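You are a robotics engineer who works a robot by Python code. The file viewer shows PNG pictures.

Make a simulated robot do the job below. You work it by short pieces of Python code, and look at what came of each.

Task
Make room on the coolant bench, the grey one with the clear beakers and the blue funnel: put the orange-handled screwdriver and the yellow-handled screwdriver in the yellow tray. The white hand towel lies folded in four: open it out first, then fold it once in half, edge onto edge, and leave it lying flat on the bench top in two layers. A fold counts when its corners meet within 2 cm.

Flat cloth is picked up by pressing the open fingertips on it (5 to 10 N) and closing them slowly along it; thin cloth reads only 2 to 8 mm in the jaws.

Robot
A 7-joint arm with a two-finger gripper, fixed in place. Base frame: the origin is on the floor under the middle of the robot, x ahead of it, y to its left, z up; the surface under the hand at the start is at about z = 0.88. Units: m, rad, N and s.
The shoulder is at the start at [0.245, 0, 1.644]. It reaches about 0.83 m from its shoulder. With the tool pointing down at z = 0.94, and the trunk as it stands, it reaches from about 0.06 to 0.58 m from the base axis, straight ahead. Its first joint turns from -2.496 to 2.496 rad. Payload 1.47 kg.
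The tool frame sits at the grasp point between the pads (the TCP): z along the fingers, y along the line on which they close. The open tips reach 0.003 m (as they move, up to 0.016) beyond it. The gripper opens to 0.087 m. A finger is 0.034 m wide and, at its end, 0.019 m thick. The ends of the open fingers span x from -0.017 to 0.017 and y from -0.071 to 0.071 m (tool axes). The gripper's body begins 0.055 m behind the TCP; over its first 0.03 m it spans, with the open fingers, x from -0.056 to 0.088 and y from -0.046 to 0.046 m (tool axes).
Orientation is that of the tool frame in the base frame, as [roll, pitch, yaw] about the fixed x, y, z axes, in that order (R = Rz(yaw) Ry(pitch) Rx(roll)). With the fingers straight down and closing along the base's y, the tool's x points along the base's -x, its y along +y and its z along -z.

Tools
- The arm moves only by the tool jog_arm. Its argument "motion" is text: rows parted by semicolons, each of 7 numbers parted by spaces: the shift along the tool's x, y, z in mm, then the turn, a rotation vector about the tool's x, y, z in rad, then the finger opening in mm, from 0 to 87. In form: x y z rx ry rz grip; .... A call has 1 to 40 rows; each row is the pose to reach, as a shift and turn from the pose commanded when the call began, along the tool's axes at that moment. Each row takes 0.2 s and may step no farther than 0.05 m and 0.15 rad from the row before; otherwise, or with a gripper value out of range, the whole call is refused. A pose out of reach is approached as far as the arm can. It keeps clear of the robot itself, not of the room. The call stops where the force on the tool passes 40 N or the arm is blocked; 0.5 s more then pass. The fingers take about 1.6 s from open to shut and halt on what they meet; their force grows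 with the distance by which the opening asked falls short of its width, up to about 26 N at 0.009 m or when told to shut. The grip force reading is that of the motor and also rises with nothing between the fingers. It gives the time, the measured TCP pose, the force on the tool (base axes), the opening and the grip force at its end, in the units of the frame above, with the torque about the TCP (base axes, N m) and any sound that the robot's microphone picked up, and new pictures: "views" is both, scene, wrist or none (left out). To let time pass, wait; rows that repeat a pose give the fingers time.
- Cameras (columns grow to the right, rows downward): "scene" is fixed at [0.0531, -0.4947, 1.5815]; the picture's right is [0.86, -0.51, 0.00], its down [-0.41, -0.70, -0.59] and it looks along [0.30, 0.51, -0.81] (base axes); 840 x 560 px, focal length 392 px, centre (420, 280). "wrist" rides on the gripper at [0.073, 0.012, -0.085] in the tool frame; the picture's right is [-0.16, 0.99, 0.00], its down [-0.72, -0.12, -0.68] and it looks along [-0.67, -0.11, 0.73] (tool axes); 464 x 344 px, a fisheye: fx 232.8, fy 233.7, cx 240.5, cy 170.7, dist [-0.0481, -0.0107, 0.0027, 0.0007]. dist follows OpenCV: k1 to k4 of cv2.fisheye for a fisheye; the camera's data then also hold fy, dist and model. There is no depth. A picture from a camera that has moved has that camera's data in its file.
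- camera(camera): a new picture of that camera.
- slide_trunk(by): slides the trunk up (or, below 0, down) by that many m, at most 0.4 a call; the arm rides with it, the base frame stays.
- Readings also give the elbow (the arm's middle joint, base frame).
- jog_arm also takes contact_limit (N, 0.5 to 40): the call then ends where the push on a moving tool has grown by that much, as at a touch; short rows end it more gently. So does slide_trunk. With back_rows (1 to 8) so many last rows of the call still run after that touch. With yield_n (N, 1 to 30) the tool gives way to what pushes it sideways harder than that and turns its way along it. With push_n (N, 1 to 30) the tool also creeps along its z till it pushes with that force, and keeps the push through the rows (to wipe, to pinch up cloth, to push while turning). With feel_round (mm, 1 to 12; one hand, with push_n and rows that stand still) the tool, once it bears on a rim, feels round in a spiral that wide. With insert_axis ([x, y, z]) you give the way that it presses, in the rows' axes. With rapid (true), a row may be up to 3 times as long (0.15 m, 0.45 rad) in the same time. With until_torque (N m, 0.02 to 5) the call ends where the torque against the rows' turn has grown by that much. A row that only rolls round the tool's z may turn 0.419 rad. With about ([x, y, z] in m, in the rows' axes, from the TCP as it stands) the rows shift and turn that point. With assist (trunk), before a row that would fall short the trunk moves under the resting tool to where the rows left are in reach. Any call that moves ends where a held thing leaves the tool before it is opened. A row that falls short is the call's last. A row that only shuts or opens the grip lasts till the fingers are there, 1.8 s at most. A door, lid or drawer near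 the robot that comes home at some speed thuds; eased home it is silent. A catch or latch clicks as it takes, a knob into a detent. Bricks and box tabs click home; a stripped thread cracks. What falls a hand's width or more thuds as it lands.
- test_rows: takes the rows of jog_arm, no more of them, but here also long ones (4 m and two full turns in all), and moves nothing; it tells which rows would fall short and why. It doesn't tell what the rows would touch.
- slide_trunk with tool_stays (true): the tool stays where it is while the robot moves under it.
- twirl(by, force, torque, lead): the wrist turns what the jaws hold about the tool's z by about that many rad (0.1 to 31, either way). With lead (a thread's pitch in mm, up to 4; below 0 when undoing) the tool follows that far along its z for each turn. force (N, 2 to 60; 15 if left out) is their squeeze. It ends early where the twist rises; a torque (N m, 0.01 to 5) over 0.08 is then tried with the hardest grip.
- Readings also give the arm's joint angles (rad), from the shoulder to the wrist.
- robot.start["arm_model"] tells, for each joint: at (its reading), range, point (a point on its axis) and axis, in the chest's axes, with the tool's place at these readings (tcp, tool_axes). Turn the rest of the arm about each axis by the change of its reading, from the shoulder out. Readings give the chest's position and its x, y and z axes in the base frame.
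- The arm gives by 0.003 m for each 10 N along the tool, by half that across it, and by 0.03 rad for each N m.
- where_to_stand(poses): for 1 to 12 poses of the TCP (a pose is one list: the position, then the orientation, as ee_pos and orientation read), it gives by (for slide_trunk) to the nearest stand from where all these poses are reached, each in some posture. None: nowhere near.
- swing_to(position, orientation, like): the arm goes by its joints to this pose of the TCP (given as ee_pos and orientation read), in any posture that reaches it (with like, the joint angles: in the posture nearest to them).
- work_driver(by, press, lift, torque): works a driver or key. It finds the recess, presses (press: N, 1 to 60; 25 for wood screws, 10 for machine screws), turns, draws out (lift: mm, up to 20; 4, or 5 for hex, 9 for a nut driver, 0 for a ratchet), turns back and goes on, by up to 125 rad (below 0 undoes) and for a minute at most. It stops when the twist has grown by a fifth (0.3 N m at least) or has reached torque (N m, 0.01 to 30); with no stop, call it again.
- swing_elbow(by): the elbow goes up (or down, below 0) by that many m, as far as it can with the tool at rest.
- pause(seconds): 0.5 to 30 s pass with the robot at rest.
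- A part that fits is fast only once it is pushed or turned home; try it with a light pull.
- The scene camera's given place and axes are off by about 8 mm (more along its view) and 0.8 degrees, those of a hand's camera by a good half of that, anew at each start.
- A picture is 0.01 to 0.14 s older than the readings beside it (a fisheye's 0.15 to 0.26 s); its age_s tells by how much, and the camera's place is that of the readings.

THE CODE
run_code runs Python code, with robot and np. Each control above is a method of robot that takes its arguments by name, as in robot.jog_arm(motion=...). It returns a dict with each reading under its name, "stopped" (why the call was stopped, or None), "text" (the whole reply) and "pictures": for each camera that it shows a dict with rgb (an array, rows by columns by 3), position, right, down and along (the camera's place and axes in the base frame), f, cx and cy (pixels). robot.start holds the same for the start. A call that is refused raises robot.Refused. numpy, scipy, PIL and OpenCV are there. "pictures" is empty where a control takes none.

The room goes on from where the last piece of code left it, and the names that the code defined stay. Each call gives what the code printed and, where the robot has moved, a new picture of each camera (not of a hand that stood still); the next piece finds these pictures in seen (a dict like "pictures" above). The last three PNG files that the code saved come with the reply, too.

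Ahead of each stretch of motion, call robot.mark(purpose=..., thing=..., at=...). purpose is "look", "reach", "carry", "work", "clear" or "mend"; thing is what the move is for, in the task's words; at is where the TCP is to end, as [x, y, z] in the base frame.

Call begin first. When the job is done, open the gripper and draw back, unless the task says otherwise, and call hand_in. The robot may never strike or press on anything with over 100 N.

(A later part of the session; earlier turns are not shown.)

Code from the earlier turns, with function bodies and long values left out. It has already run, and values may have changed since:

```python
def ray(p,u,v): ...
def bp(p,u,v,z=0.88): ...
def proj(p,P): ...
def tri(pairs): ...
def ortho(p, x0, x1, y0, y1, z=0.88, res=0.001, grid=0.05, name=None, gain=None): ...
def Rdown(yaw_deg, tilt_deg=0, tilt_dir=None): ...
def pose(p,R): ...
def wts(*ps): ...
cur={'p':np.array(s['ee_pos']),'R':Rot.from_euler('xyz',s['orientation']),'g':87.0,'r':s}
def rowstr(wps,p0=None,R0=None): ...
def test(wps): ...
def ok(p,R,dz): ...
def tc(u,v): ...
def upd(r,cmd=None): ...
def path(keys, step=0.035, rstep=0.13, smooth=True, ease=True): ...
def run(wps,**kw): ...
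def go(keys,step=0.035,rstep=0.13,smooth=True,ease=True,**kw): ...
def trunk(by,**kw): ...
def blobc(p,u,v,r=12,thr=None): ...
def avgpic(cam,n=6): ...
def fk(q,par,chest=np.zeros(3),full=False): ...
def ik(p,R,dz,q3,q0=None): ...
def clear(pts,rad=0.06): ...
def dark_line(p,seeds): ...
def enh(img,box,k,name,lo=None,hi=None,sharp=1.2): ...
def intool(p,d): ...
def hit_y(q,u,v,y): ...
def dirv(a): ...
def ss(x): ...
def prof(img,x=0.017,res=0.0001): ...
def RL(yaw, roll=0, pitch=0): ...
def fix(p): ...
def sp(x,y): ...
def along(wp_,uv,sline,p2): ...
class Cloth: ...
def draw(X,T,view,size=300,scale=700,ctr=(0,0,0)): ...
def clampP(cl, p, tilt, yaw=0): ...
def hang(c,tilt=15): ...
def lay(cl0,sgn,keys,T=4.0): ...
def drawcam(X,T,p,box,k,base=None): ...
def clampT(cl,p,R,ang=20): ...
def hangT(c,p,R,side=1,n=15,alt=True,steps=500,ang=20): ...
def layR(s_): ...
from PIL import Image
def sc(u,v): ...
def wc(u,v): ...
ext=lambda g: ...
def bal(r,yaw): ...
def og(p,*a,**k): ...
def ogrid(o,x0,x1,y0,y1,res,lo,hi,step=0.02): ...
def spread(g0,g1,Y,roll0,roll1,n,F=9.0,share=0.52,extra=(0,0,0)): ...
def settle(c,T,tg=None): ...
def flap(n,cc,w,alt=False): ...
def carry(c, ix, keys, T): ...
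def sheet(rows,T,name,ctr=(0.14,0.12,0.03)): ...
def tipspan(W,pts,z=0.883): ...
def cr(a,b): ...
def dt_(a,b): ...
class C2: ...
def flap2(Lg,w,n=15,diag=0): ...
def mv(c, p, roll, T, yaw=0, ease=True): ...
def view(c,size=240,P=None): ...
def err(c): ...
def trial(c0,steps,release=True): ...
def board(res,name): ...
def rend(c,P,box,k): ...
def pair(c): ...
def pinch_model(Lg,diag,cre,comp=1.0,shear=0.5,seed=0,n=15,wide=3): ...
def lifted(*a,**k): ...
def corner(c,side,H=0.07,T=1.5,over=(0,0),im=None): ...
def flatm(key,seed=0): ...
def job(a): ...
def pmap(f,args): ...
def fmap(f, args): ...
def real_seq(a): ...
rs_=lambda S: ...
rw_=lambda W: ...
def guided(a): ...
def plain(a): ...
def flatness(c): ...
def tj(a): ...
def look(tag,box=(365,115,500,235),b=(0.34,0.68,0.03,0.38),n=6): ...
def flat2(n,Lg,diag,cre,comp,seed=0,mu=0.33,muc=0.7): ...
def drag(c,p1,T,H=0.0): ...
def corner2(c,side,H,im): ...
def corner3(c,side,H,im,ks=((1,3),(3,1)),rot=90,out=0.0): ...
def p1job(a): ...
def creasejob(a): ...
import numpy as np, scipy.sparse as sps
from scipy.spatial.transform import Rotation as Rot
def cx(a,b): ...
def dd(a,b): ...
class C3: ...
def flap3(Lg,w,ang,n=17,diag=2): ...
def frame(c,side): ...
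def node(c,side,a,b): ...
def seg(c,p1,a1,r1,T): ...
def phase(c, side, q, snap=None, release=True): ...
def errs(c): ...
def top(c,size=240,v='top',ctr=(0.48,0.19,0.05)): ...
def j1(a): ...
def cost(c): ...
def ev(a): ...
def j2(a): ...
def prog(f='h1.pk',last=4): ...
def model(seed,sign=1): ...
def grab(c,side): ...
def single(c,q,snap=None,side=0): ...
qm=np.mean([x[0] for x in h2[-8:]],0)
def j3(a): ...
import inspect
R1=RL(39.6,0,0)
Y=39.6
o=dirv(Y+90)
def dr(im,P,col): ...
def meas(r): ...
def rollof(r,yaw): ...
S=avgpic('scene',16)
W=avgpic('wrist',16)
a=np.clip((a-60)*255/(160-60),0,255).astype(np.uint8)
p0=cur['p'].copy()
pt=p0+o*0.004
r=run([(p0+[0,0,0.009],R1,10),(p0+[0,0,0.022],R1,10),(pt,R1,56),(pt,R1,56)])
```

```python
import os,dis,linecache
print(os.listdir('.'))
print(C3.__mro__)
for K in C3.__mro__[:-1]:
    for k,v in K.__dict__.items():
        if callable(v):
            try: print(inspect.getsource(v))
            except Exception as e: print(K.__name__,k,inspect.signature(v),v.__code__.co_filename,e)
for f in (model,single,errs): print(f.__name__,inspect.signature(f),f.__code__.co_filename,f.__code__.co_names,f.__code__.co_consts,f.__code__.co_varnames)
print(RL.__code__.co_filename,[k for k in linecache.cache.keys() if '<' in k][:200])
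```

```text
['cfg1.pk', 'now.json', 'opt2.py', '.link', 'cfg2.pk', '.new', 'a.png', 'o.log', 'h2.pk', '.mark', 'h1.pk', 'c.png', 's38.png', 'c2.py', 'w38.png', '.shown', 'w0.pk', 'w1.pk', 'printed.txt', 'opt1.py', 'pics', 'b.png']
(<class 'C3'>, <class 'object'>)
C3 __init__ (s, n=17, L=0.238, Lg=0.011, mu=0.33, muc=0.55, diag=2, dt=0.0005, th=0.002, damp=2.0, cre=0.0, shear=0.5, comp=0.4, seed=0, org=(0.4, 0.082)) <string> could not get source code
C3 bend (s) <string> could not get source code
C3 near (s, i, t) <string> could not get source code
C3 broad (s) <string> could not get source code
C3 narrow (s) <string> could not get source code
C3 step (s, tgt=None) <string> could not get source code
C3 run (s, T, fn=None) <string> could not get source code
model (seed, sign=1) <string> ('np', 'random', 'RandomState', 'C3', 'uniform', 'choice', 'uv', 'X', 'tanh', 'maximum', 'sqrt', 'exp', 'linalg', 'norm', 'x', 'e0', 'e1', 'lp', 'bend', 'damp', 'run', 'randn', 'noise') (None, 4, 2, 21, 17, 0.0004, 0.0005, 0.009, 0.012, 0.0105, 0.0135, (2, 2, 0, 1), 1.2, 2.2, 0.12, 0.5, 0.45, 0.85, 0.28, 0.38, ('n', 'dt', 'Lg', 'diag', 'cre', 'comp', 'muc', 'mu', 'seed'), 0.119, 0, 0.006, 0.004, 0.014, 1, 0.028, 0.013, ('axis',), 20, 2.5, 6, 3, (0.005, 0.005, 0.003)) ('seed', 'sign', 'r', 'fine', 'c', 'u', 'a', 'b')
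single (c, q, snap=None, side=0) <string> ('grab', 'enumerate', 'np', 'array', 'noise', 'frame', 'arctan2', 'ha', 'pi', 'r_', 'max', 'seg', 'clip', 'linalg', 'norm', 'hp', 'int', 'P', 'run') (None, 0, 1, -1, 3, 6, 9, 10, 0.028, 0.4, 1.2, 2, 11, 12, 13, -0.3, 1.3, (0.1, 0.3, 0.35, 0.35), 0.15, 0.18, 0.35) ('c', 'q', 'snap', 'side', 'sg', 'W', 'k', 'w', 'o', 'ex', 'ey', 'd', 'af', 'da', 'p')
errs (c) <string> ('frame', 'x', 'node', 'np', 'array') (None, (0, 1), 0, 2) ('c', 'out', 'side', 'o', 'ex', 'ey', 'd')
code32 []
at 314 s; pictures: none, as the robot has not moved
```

```python
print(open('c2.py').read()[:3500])
import time
src=open('opt2.py').read().split("import sys,pickle,os,multiprocessing")[0]
extra='''
def grab(c,side,depth=None):
    depth=getattr(c,'depth',0) if depth is None else depth
    h=c.h;r=h/2**.5
    def row(k):  # nodes of diagonal row k that lie between the pads
        out=[(a,k-a) for a in range(k+1) if abs(2*a-k)*r<=0.0175]
        return out
    ki=int(round((0.046+depth)/r));ko=int(round((0.019+0.35*depth)/r));kc=(ki+ko)/2
    ks=[];loc=[];sg=1 if side==0 else -1
    for k in range(ko,ki+1):
        for a,b in row(k):
            ks.append((a,b));s_=(k-kc)/(ki-kc)
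            z=-0.010+(ki-kc-abs(k-kc))*r*0.97
            loc.append([-np.sign(s_)*0.002,sg*(b-a)*r,z])
    ix=np.array([node(c,side,*k) for k in ks]);x0=c.x[ix].copy();loc=np.array(loc)
    w=c.x[node(c,side,1,3)]-c.x[node(c,side,3,1)];a=np.arctan2(w[1],w[0])+(-np.pi/2 if side==0 else np.pi/2)
    p=x0.mean(0);p[2]=0.019;c.P=ix;c.hp=p;c.ha=a;c.hr=0.;c.loc=loc
    x1=p+Rot.from_euler('z',a).apply(loc);c.run(0.3,lambda f:x0+(x1-x0)*np.array([f,f,f**0.5]))
'''
open('m3.py','w').write(src+extra)
M={};exec(src+extra,M)
def ev3(a):
    q,seed,depth=a
    c=M['model'](seed);c.depth=depth;M['single'](c,q);return M['errs'](c)*1000,M['cost'](c)
t=time.time()
for depth in (0.005,0.025):
    q=qm.copy(); q[9]+=depth*0.5; q[10]+=depth*0.5
    R=fmap(ev3,[(q,s,depth) for s in range(8)])
    print(depth,time.time()-t)
    for e,v in R: print(e.round(0),round(v))
```

```text
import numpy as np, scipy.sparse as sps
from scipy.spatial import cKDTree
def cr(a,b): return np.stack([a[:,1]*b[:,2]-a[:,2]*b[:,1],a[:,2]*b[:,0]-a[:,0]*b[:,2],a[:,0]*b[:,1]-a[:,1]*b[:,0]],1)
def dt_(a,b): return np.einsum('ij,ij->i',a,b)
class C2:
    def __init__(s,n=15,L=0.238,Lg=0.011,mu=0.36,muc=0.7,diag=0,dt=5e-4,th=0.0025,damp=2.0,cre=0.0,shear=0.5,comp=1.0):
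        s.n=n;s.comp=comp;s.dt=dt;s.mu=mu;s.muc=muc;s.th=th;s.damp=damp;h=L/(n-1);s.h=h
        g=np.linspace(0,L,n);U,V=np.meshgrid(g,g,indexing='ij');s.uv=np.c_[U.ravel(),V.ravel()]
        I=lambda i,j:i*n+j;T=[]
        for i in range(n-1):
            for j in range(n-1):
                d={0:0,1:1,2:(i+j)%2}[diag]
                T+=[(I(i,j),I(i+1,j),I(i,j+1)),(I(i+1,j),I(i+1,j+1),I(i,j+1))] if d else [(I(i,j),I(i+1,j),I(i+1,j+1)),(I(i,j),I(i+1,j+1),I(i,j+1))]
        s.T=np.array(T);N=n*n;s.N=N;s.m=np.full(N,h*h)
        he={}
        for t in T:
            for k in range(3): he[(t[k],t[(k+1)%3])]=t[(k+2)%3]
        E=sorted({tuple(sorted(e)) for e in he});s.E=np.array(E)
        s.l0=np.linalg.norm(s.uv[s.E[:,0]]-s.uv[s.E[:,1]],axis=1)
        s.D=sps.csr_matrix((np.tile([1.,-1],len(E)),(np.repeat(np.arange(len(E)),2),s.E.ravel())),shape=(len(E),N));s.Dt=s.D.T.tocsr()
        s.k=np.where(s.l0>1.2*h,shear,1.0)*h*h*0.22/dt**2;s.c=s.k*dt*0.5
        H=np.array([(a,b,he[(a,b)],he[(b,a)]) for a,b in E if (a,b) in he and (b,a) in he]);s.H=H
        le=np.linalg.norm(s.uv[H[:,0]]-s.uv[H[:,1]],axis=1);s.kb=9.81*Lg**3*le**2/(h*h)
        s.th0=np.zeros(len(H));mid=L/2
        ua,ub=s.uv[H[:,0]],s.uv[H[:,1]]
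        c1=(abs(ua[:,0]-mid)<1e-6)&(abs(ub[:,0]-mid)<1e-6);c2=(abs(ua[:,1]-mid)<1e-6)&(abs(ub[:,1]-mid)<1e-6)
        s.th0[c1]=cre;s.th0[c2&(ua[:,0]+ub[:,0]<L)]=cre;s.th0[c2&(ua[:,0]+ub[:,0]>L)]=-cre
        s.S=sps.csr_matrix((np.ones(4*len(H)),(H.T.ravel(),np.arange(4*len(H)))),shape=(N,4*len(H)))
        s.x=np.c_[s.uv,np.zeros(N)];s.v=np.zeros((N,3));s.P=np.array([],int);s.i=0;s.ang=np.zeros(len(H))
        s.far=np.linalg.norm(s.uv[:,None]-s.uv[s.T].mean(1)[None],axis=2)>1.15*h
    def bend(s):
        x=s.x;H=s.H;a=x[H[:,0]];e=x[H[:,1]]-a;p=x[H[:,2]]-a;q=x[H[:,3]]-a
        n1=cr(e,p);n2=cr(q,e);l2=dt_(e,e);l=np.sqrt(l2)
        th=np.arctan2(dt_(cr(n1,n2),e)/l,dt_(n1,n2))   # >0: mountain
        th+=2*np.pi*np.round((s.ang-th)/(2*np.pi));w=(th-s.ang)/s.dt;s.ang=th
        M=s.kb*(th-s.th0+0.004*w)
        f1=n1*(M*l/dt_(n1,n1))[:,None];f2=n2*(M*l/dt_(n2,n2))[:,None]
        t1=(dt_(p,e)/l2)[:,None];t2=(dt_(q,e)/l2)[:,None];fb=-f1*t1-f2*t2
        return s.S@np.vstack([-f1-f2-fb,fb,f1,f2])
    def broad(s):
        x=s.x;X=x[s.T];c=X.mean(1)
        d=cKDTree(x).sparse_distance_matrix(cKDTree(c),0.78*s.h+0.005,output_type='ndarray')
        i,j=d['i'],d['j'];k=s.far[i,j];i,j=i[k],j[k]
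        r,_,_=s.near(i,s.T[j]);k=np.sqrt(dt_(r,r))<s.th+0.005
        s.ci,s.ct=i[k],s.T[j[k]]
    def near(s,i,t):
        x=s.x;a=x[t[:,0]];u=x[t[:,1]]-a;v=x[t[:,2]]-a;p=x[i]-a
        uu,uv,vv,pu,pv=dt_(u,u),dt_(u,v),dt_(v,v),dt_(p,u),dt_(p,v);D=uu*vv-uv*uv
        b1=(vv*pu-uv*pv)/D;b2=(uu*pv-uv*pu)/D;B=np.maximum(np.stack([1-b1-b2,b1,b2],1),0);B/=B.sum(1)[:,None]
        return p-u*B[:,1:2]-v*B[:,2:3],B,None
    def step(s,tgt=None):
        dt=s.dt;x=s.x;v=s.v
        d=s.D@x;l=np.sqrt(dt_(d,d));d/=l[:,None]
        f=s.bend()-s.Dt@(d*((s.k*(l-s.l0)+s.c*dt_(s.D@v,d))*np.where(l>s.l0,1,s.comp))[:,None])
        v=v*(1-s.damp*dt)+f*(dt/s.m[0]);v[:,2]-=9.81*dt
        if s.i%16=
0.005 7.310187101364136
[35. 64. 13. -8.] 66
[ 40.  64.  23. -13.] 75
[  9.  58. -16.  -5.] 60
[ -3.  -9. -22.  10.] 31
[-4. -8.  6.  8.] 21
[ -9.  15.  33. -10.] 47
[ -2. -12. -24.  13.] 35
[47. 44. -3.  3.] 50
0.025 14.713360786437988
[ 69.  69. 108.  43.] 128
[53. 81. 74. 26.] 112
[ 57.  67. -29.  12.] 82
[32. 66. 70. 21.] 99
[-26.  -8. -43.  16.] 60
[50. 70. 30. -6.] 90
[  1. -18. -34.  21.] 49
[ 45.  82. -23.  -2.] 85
at 314 s; pictures: none, as the robot has not moved
```

```python
ks=[k for k in globals() if k[0] in 'SW' and k[1:].isdigit() and isinstance(globals()[k],dict)]
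for k in ks:
    if k[0]=='W': print(k,np.round(globals()[k]['position'],3),end='; ')
print(); print([k for k in ks if k[0]=='S']); print(len(os.listdir('pics')),sorted(os.listdir('pics'))[:10])
```

```text
W0 [0.175 0.313 1.162]; W1 [0.155 0.226 1.055]; W2 [0.158 0.226 1.017]; W3 [ 0.482 -0.063  1.042]; W4 [0.302 0.312 1.027]; W5 [0.495 0.31  1.101]; W6 [0.496 0.308 1.001]; W7 [0.529 0.348 0.956]; W8 [0.528 0.352 0.935]; W9 [0.505 0.343 0.935]; W10 [0.539 0.379 0.984]; W11 [0.579 0.381 0.983]; W12 [0.512 0.328 1.039]; W13 [0.513 0.328 0.998]; W14 [0.518 0.33  0.988]; W15 [0.521 0.321 0.986]; W16 [0.522 0.318 0.984]; W17 [0.524 0.308 0.986]; W18 [0.525 0.3   0.986]; W19 [0.556 0.387 0.999]; W20 [0.558 0.384 0.986]; W21 [0.568 0.385 0.986]; W22 [0.56  0.385 0.988]; W23 [0.57  0.265 1.111]; W24 [0.57  0.266 1.292]; W25 [0.504 0.243 1.128]; W26 [0.396 0.178 1.072]; W27 [0.433 0.197 1.103]; W28 [0.445 0.149 1.039]; W29 [0.451 0.196 1.1  ]; W30 [0.638 0.169 0.985]; W31 [0.631 0.17  0.957]; W32 [0.566 0.185 1.339]; W33 [0.515 0.157 1.245]; W34 [0.436 0.11  1.128]; W35 [0.424 0.075 1.064]; W36 [0.357 0.02  1.012]; W37 [0.456 0.21  1.133]; W38 [0.456 0.21  1.133]; W39 [0.428 0.182 0.962]; W41 [0.525 0.222 0.961]; W42 [0.494 0.174 1.086]; W43 [0.484 0.185 0.982]; W44 [0.492 0.169 0.968]; W45 [0.48  0.2   1.069]; W46 [0.498 0.191 0.98 ]; W47 [0.483 0.198 0.981]; W48 [0.46  0.205 0.968]; W49 [0.452 0.211 1.058]; W50 [0.559 0.126 0.982]; W51 [0.559 0.126 0.978]; W52 [0.557 0.125 0.98 ]; W53 [0.558 0.125 0.981]; W54 [0.507 0.128 1.051]; W55 [0.434 0.128 1.033]; W56 [0.499 0.127 1.001]; W57 [0.591 0.125 0.989]; W58 [0.539 0.142 1.087]; W59 [0.447 0.26  0.997]; W60 [0.445 0.249 0.973]; W61 [0.375 0.22  0.974]; W62 [0.533 0.06  1.001]; W63 [0.542 0.064 0.981]; W64 [0.543 0.065 0.978];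 W65 [0.543 0.065 0.978]; W66 [0.544 0.064 0.978]; W67 [0.534 0.074 0.98 ]; W68 [0.528 0.083 0.993]; W69 [0.528 0.082 0.981]; W70 [0.531 0.078 0.98 ]; W71 [0.534 0.073 0.981]; W72 [0.532 0.075 1.007]; 
['S0', 'S24', 'S25', 'S26', 'S27', 'S29', 'S30', 'S32', 'S33', 'S34', 'S35', 'S36', 'S37', 'S38', 'S40', 'S41', 'S42', 'S44', 'S45', 'S47', 'S48', 'S49', 'S50', 'S51', 'S52', 'S54', 'S55', 'S56', 'S57', 'S58', 'S60', 'S61', 'S62', 'S64', 'S65', 'S66', 'S67', 'S68', 'S69', 'S70', 'S71', 'S72']
2538 ['000_scene.json', '000_scene.png', '000_wrist.json', '000_wrist.png', '001_scene.json', '001_scene.png', '001_wrist.json', '001_wrist.png', '037_scene.json', '037_scene.png']
at 314 s; pictures: none, as the robot has not moved
```

```python
def crop(S,box,k): 
    a=np.clip((S['rgb'][box[1]:box[3],box[0]:box[2]].astype(float)-30)*255/190,0,255).astype(np.uint8)
    return np.array(Image.fromarray(a).resize(((box[2]-box[0])*k,(box[3]-box[1])*k),Image.LANCZOS))
Image.fromarray(np.vstack([np.hstack([crop(globals()['S%d'%t],(370,20,520,240),3) for t in ts]) for ts in ((32,33,34),(35,54,55))])).save('a.png')
Image.fromarray(np.vstack([np.hstack([crop(globals()['W%d'%t],(130,60,350,260),3) for t in ts]) for ts in ((50,51),(52,53))])).save('b.png')
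Image.fromarray(np.vstack([np.hstack([np.array(Image.fromarray(globals()['W%d'%t]['rgb']).resize((696,516),Image.LANCZOS)) for t in ts]) for ts in ((32,33),(54,55))])).save('c.png')
```

```text
at 314 s; pictures: a.png, b.png, c.png
```

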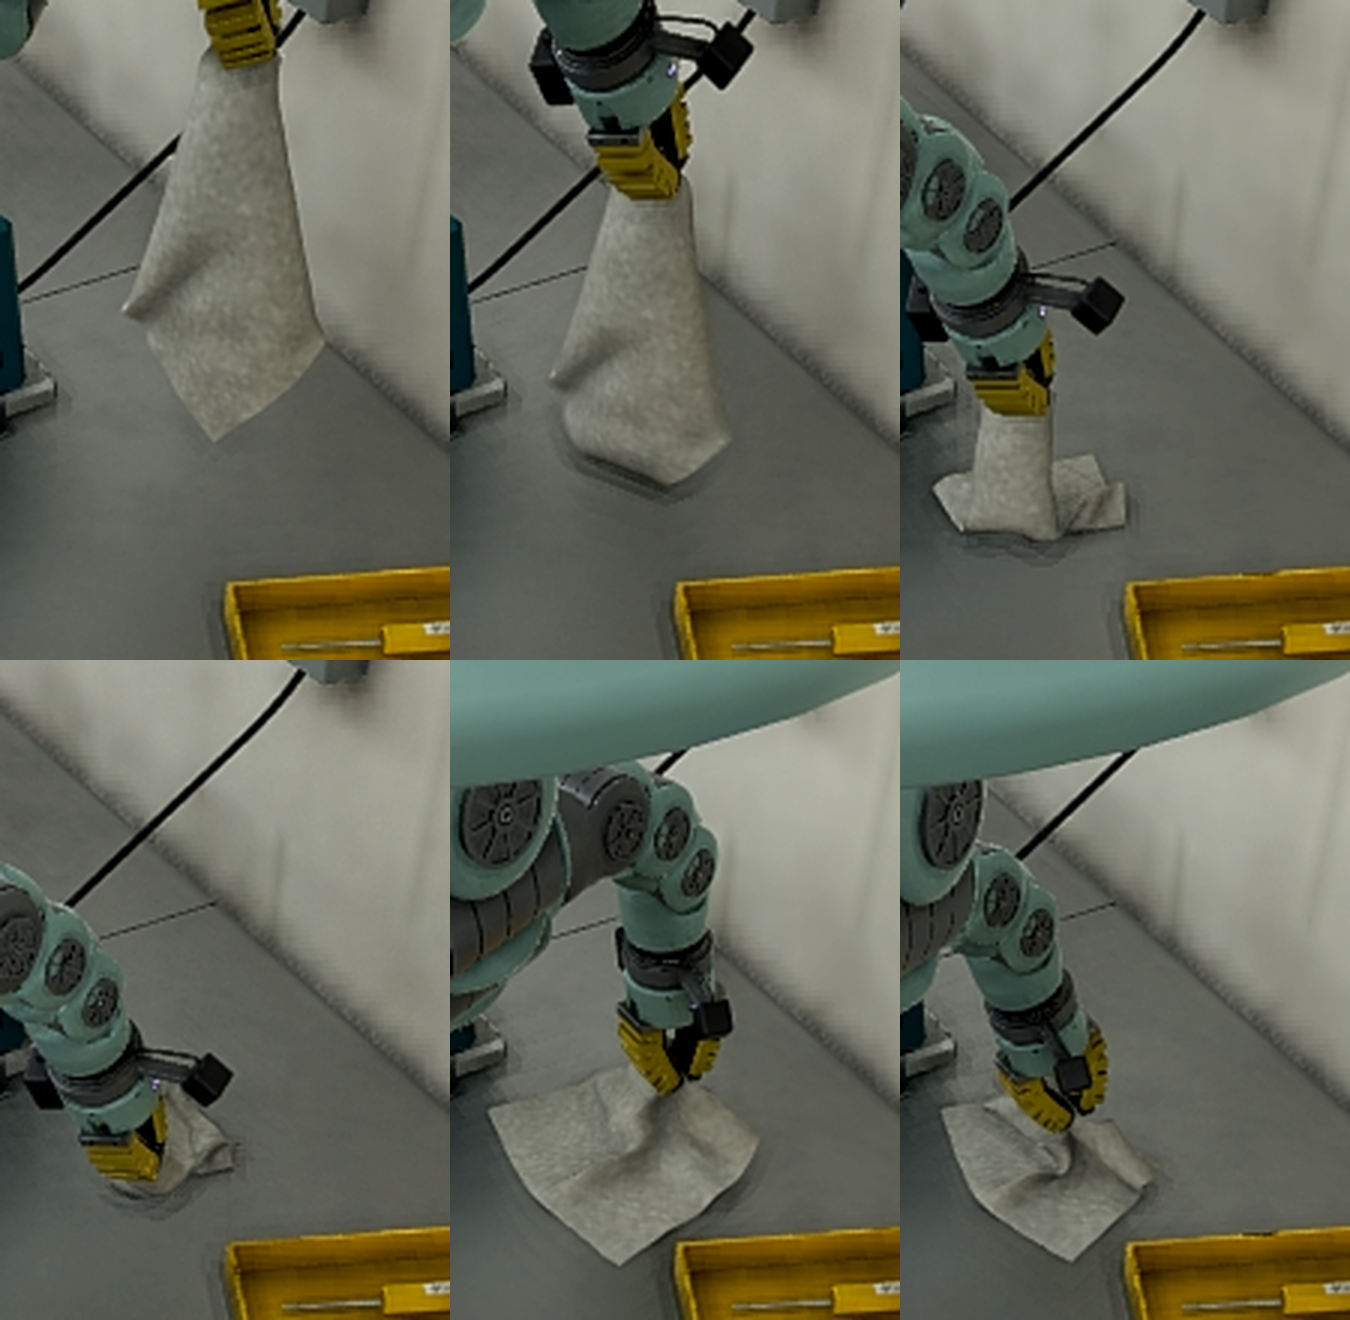

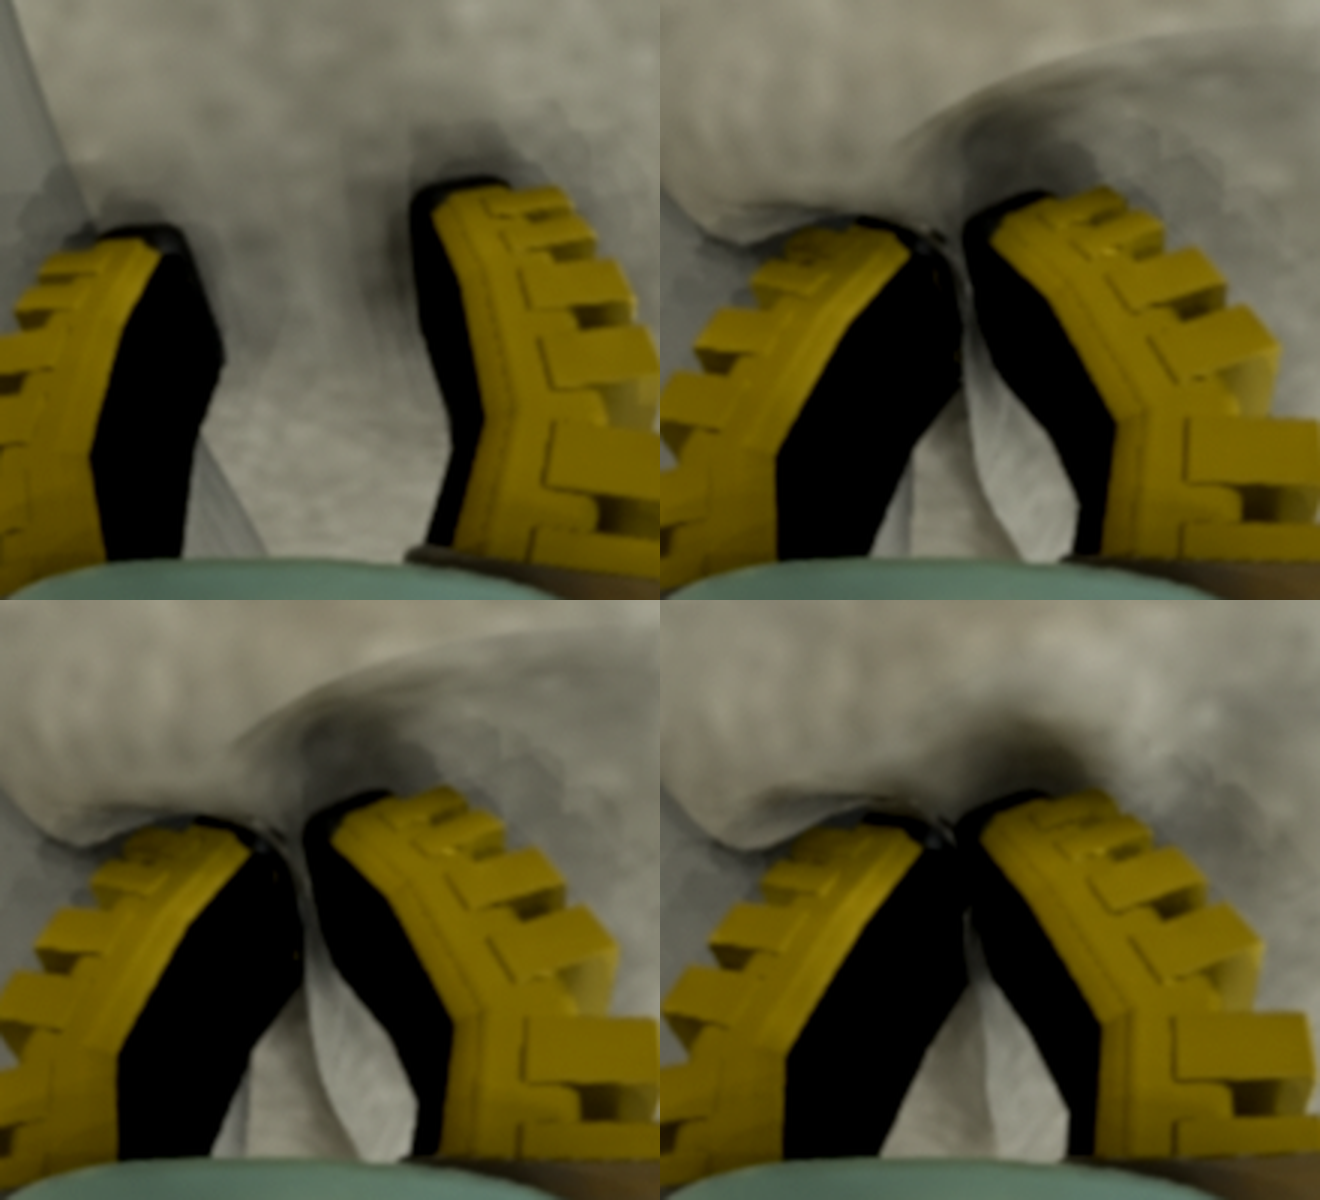

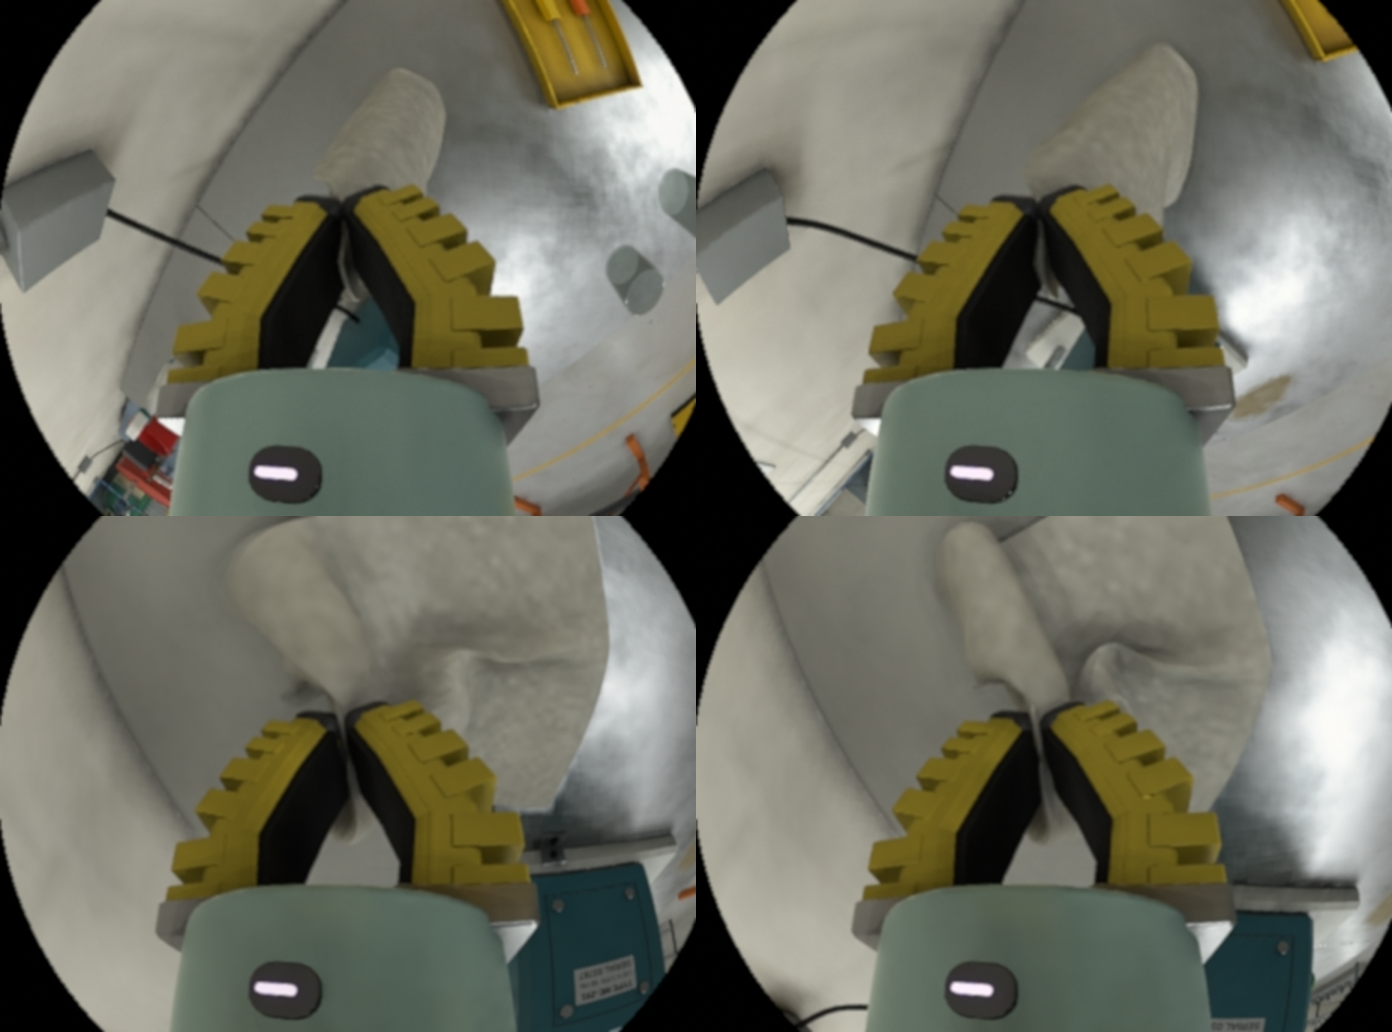

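```python
extra='''
def grab(c,typ,di=0.055,do=0.021,wd=0.026):
    h=c.h;ki=int(round(di/h));ko=max(int(round(do/h)),1);kc=(ki+ko)/2;nb=int(wd/h+0.3)
    ks=[];loc=[]
    for k in range(ko,ki+1):
        for b in range(nb+1):
            z=-0.010+(ki-kc-abs(k-kc))*h*0.98;w=b*h-nb*h/2
            ks.append((k,b) if typ==2 else (b,k));loc.append([-np.sign(k-kc)*0.0018,w if typ==2 else -w,z])
    ix=np.array([node(c,0,*k) for k in ks]);x0=c.x[ix].copy();loc=np.array(loc)
    a=0. if typ==2 else -np.pi/2
    p=x0.mean(0);p[2]=0.017;p[:2]+=0.012*np.array([np.cos(a),np.sin(a)])
    c.P=ix;c.hp=p;c.ha=a;c.a0=a;c.hr=0.;c.loc=loc;c.inn=node(c,0,*((ki+1,1) if typ==2 else (1,ki+1)))
    x1=p+Rot.from_euler('z',a).apply(loc);c.run(0.3,lambda f:x0+(x1-x0)*np.array([f,f,f**0.5]))
def way(c,k,w,noise=1):
    o,ex,ey=frame(c,0);nz=c.noise[k]*noise
    p=np.r_[o+ex*(w[0]+nz[0])+ey*(w[1]+nz[1]),max(w[2]+nz[2],0.024)]
    a=c.a0+w[3]*10;r=np.clip(w[4]*10,-0.5,0.9)
    seg(c,p,a,r,0.12+np.linalg.norm(p-c.hp)/0.18+0.08*abs(a-c.ha))
def single(c,q,typ,snap=None):
    grab(c,typ,di=c.di)
    W=np.array(q).reshape(-1,5)
    for k,w in enumerate(W):
        way(c,k,w,1 if k<len(W)-1 else 0.4)
        if snap: snap(c)
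    c.P=np.array([],int);c.run(0.4)
    if snap: snap(c)
def errs3(c):
    o,ex,ey=frame(c,0);k=int(round(0.06/c.h));d=c.x[node(c,0,k,k),:2]-o
    return np.r_[errs(c),d@ex-k*c.h,d@ey-k*c.h]*1000
def cost(c):
    e=errs3(c);a,b,m=np.hypot(e[0],e[1]),np.hypot(e[2],e[3]),np.hypot(e[4],e[5]);n=c.n
    N,L=c.x[0,:2],c.x[n-1,:2];w=238-np.linalg.norm(N-L)*1000
    mvd=(np.linalg.norm(N-[0.40,0.082])+np.linalg.norm(L-[0.40,0.32]))*1000
    f=lambda v:60*np.log1p(v/60)
    return 0.45*f(a)+0.6*f(m)+f(b)+0.5*max(w,0)+0.3*max(c.x[:,2].max()*1000-20,0)+0.05*mvd
def mk(seed):
    c=model(seed);c.di=np.random.RandomState(seed+7).uniform(0.047,0.060);return c
'''
main='''
import sys,pickle,os
def ev(a):
    q,seed,typ=a
    try:
        c=mk(seed);single(c,q,typ);v=cost(c);return (v if np.isfinite(v) else 250.,errs3(c))
    except Exception as e: return 250.,np.zeros(6)
if __name__=='__main__':
    cfg=pickle.load(open(sys.argv[1],'rb'));m=np.array(cfg['m']);sd=np.array(cfg['sd']);rs=np.random.RandomState(cfg.get('seed',0));hist=[]
    C=np.diag(sd**2)
    for g in range(cfg['gens']):
        Z=rs.multivariate_normal(np.zeros(len(m)),C,10);Qs=np.vstack([m+Z,m-Z]);seeds=[1000+cfg['ns']*g+k for k in range(cfg['ns'])]
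        R=[ev((q,s,cfg['typ'])) for q in Qs for s in seeds];F=np.array([r[0] for r in R]).reshape(len(Qs),-1).mean(1)
        o=np.argsort(F)[:7];w=np.log(7.5)-np.log(np.arange(1,8));w/=w.sum();D=Qs[o]-m
        C=0.9*C+0.1*(D.T*w)@D;m=m+0.85*w@D
        hist.append((m.copy(),np.sqrt(np.diag(C)),F.mean(),F.min(),Qs,F));pickle.dump(hist,open(sys.argv[2]+'.t','wb'));os.replace(sys.argv[2]+'.t',sys.argv[2])
        if os.path.exists('stop'): break
'''
open('m3.py','w').write(src+extra+main)
M={};exec(src+extra,M)
def ev3(a):
    q,seed,typ=a
    c=M['mk'](seed);M['single'](c,q,typ);return M['errs3'](c),M['cost'](c)
q2=np.array([[0.13,0.085,0.08,0.01,0.02],[0.05,0.12,0.03,0.02,0.05],[0.02,0.075,0.06,0.01,0.06],[0.042,0.012,0.026,0.0,0.06]]).ravel()
q1=np.array([[0.135,0.11,0.088,0.15,0.01],[0.04,0.15,0.03,0.22,0.03],[0.0,0.10,0.065,0.3,0.035],[0.012,0.042,0.026,0.314,0.035]]).ravel()
t=time.time()
for typ,q in ((2,q2),(1,q1)):
    R=fmap(ev3,[(q,s,typ) for s in range(8)])
    print(typ,time.time()-t)
    for e,v in R: print(e.round(0),round(v))
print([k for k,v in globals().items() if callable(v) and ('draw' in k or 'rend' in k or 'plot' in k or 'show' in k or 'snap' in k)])
```

```text
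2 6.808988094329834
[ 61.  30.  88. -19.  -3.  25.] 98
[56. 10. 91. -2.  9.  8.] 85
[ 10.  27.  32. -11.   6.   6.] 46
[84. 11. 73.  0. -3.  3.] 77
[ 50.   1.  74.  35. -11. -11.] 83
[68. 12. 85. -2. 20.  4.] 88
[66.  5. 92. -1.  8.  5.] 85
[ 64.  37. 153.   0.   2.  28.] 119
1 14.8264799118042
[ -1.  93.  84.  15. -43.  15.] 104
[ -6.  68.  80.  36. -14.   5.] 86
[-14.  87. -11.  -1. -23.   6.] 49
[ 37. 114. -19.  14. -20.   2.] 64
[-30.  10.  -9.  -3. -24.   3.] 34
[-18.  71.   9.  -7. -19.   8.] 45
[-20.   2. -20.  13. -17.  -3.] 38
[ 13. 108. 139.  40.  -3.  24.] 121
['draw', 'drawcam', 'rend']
at 314 s; pictures: none, as the robot has not moved
```

```python
import subprocess,sys,pickle
if os.path.exists('stop'): os.remove('stop')
sd=np.tile([0.018,0.018,0.015,0.035,0.025],4); sd[15:18]=[0.008,0.008,0.003]
pickle.dump(dict(m=q2,sd=sd,gens=40,ns=2,typ=2,seed=1),open('cfgA.pk','wb'))
pickle.dump(dict(m=q1,sd=sd,gens=40,ns=2,typ=1,seed=2),open('cfgB.pk','wb'))
env=dict(os.environ,OMP_NUM_THREADS='1',OPENBLAS_NUM_THREADS='1')
PA=subprocess.Popen([sys.executable,'m3.py','cfgA.pk','hA.pk'],stdout=open('oA.log','w'),stderr=subprocess.STDOUT,env=env)
PB=subprocess.Popen([sys.executable,'m3.py','cfgB.pk','hB.pk'],stdout=open('oB.log','w'),stderr=subprocess.STDOUT,env=env)
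import datetime
```

```text
at 314 s; pictures: none, as the robot has not moved
```

```python
def status(fs=('hA.pk','hB.pk'),last=3):
    for f in fs:
        if os.path.exists(f):
            h=pickle.load(open(f,'rb')); print(f,len(h),[round(x[2]) for x in h]); print((h[-1][0].reshape(-1,5)*1000).round(0)); print((h[-1][1].reshape(-1,5)*1000).round(0))
    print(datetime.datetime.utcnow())
time.sleep(240); status()
```

```text
hA.pk 3 [104, 87, 83]
[[114.  77.  79. -38. -24.]
 [ 30. 139.  32.  71.  53.]
 [  4.  71.  77.  14.  58.]
 [ 39.  12.  26.  47.  84.]]
[[17. 17. 14. 35. 26.]
 [17. 19. 14. 36. 26.]
 [17. 17. 17. 35. 24.]
 [ 8.  8.  3. 35. 25.]]
hB.pk 3 [77, 67, 63]
[[137. 118.  63. 158.  19.]
 [ 42. 155.  18. 209.  38.]
 [ -9. 106.  67. 302.  32.]
 [ 15.  39.  28. 318.  39.]]
[[16. 17. 18. 38. 28.]
 [16. 18. 15. 33. 25.]
 [16. 17. 15. 32. 24.]
 [ 8.  8.  4. 34. 24.]]
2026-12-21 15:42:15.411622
at 314 s; pictures: none, as the robot has not moved
```

```python
time.sleep(280); status()
```

```text
hA.pk 7 [104, 87, 83, 78, 88, 68, 81]
[[127.  80.  84. -39. -29.]
 [ 24. 126.  39. 101.  57.]
 [-13.  62.  94. -30.  41.]
 [ 43.  12.  25.  54. 113.]]
[[18. 17. 14. 32. 25.]
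 [18. 18. 15. 36. 25.]
 [15. 16. 17. 35. 23.]
 [ 8.  7.  3. 30. 26.]]
hB.pk 7 [77, 67, 63, 68, 83, 54, 81]
[[137. 105.  61. 147.  31.]
 [ 35. 144.  27. 229.  63.]
 [  3.  94.  65. 287.  34.]
 [ 19.  43.  28. 313.  35.]]
[[17. 16. 19. 38. 27.]
 [16. 18. 14. 33. 30.]
 [15. 16. 14. 30. 23.]
 [ 8.  7.  3. 36. 22.]]
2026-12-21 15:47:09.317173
at 314 s; pictures: none, as the robot has not moved
```

```python
time.sleep(280)
```

```text
at 314 s; pictures: none, as the robot has not moved
```

```python
time.sleep(280); status()
```

```text
hA.pk 14 [104, 87, 83, 78, 88, 68, 81, 79, 96, 86, 76, 65, 92, 71]
[[122.  77.  84.  -5. -16.]
 [ 17. 139.  31.  89.  57.]
 [-10.  57.  93.  -5.  11.]
 [ 34.   4.  28.  63.  93.]]
[[17. 18. 13. 28. 22.]
 [17. 17. 14. 37. 25.]
 [15. 16. 17. 39. 23.]
 [ 7.  7.  3. 30. 24.]]
hB.pk 15 [77, 67, 63, 68, 83, 54, 81, 57, 79, 69, 71, 66, 79, 62, 75]
[[142. 106.  73. 171.  64.]
 [ 46. 137.  35. 232.  55.]
 [ -4.  86.  51. 292.  27.]
 [ 19.  37.  29. 316.  49.]]
[[17. 14. 17. 38. 23.]
 [17. 17. 13. 31. 26.]
 [16. 16. 14. 24. 24.]
 [ 7.  7.  3. 33. 20.]]
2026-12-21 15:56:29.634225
at 314 s; pictures: none, as the robot has not moved
```

```python
def film(q,typ,seeds,name,M=M):
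    rows=[]
    for s in seeds:
        c=M['mk'](s);ims=[]
        def sn(c): ims.append(draw(c.x,c.T,'top',size=230,scale=700,ctr=(0.50,0.20,0)))
        M['single'](c,q,typ,sn); rows.append(np.hstack(ims)); print(s,c.n,M['errs3'](c).round(0),round(M['cost'](c)))
    Image.fromarray(np.vstack(rows)).save(name)
hA=pickle.load(open('hA.pk','rb'));hB=pickle.load(open('hB.pk','rb'))
film(hA[-1][0],2,range(5),'a.png');film(hB[-1][0],1,range(5),'b.png')
```

```text
0 17 [ 49.  -1.  37.   3. -15.  -3.] 58
1 17 [-20.  34.  11.  -2. -30.   3.] 45
2 21 [ 24.  15. 146.  51. -14.  -2.] 104
3 21 [ 53.   9. 114.  14.  12.  -1.] 93
4 17 [ 44.  -7. 145.  60. -20.  -9.] 112
0 17 [ 8. 62. -1.  4.  5. -2.] 29
1 17 [24. 75. 49. 11.  6. -8.] 76
2 21 [ -5.  86. -13.   5. -17.   4.] 48
3 21 [ -4.  93. -26.  18. -26.   3.] 66
4 17 [-8. 56. -5.  2. -7. -2.] 30
at 314 s; pictures: a.png, b.png
```

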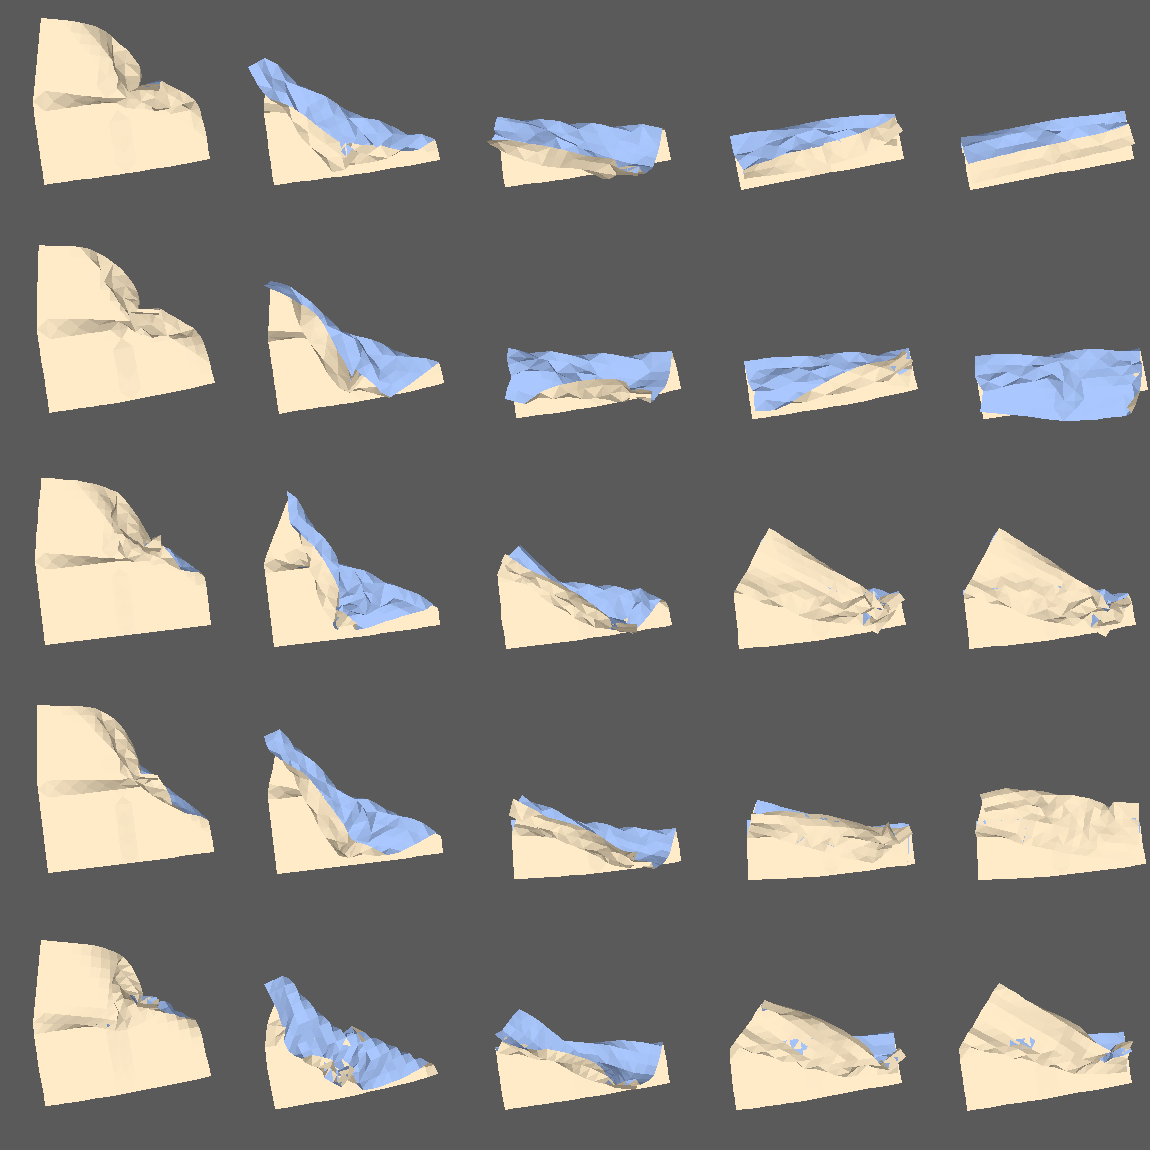

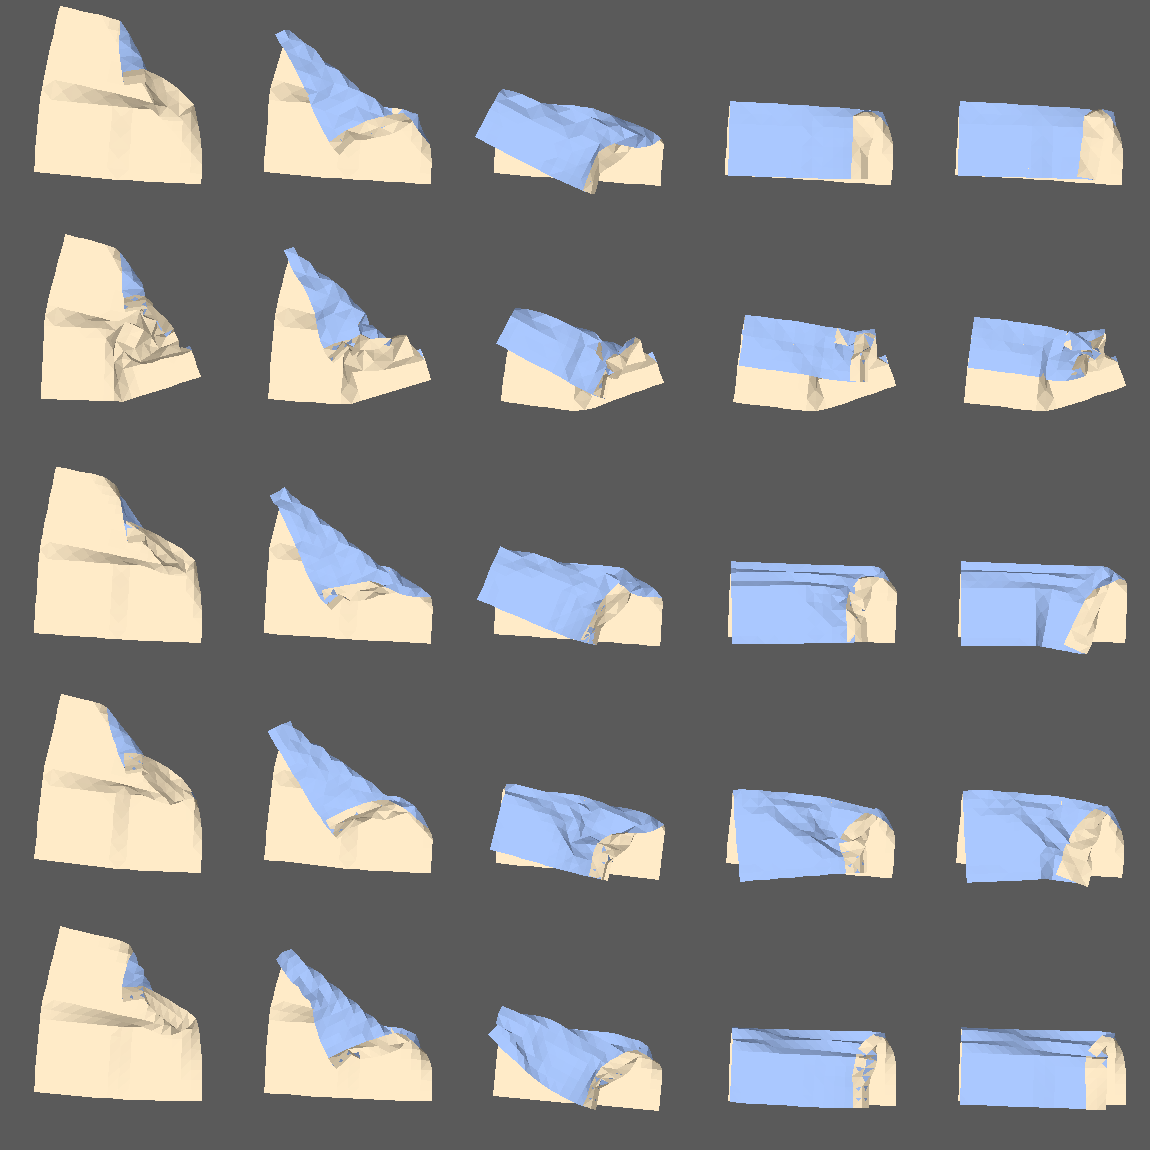

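```python
PA.kill();PB.kill()
hB=pickle.load(open('hB.pk','rb'))
extra2=extra.replace("uniform(0.047,0.060)","uniform(0.042,0.056)").replace("def grab(c,typ,di=0.055,do=0.021,wd=0.026):","def grab(c,typ,di=0.055,do=0.017,wd=0.022):")
main2=main.replace("import sys,pickle,os","import sys,pickle,os,multiprocessing as mp").replace("R=[ev((q,s,cfg['typ'])) for q in Qs for s in seeds]","R=P.map(ev,[(q,s,cfg['typ']) for q in Qs for s in seeds],2)").replace("C=np.diag(sd**2)","C=np.diag(sd**2);P=mp.Pool(2)")
open('m3.py','w').write(src+extra2+main2)
M={};exec(src+extra2,M)
mB=np.mean([x[0] for x in hB[-5:]],0)
film(mB,1,range(5,10),'a.png',M);film(mB,1,range(10,15),'b.png',M)
```

```text
5 17 [-0.  7. 91. 31.  1.  0.] 62
6 21 [18. 79. 70.  2. 17. -1.] 83
7 21 [ 20.  74.  54. -20.  10.  -2.] 86
8 17 [  2.  29. -10.  -3. -24.   4.] 39
9 17 [ -5.  85.  34. -12. -11.   9.] 62
10 21 [ 2.  3.  8.  4.  6. -1.] 16
11 21 [12. 72. 10.  0.  6. -0.] 38
12 17 [15. 71. 14. -3. -2.  6.] 42
13 17 [12. 57.  0.  0. -1.  3.] 29
14 21 [  0.  79. -13.   9. -12.   3.] 45
at 314 s; pictures: a.png, b.png
```

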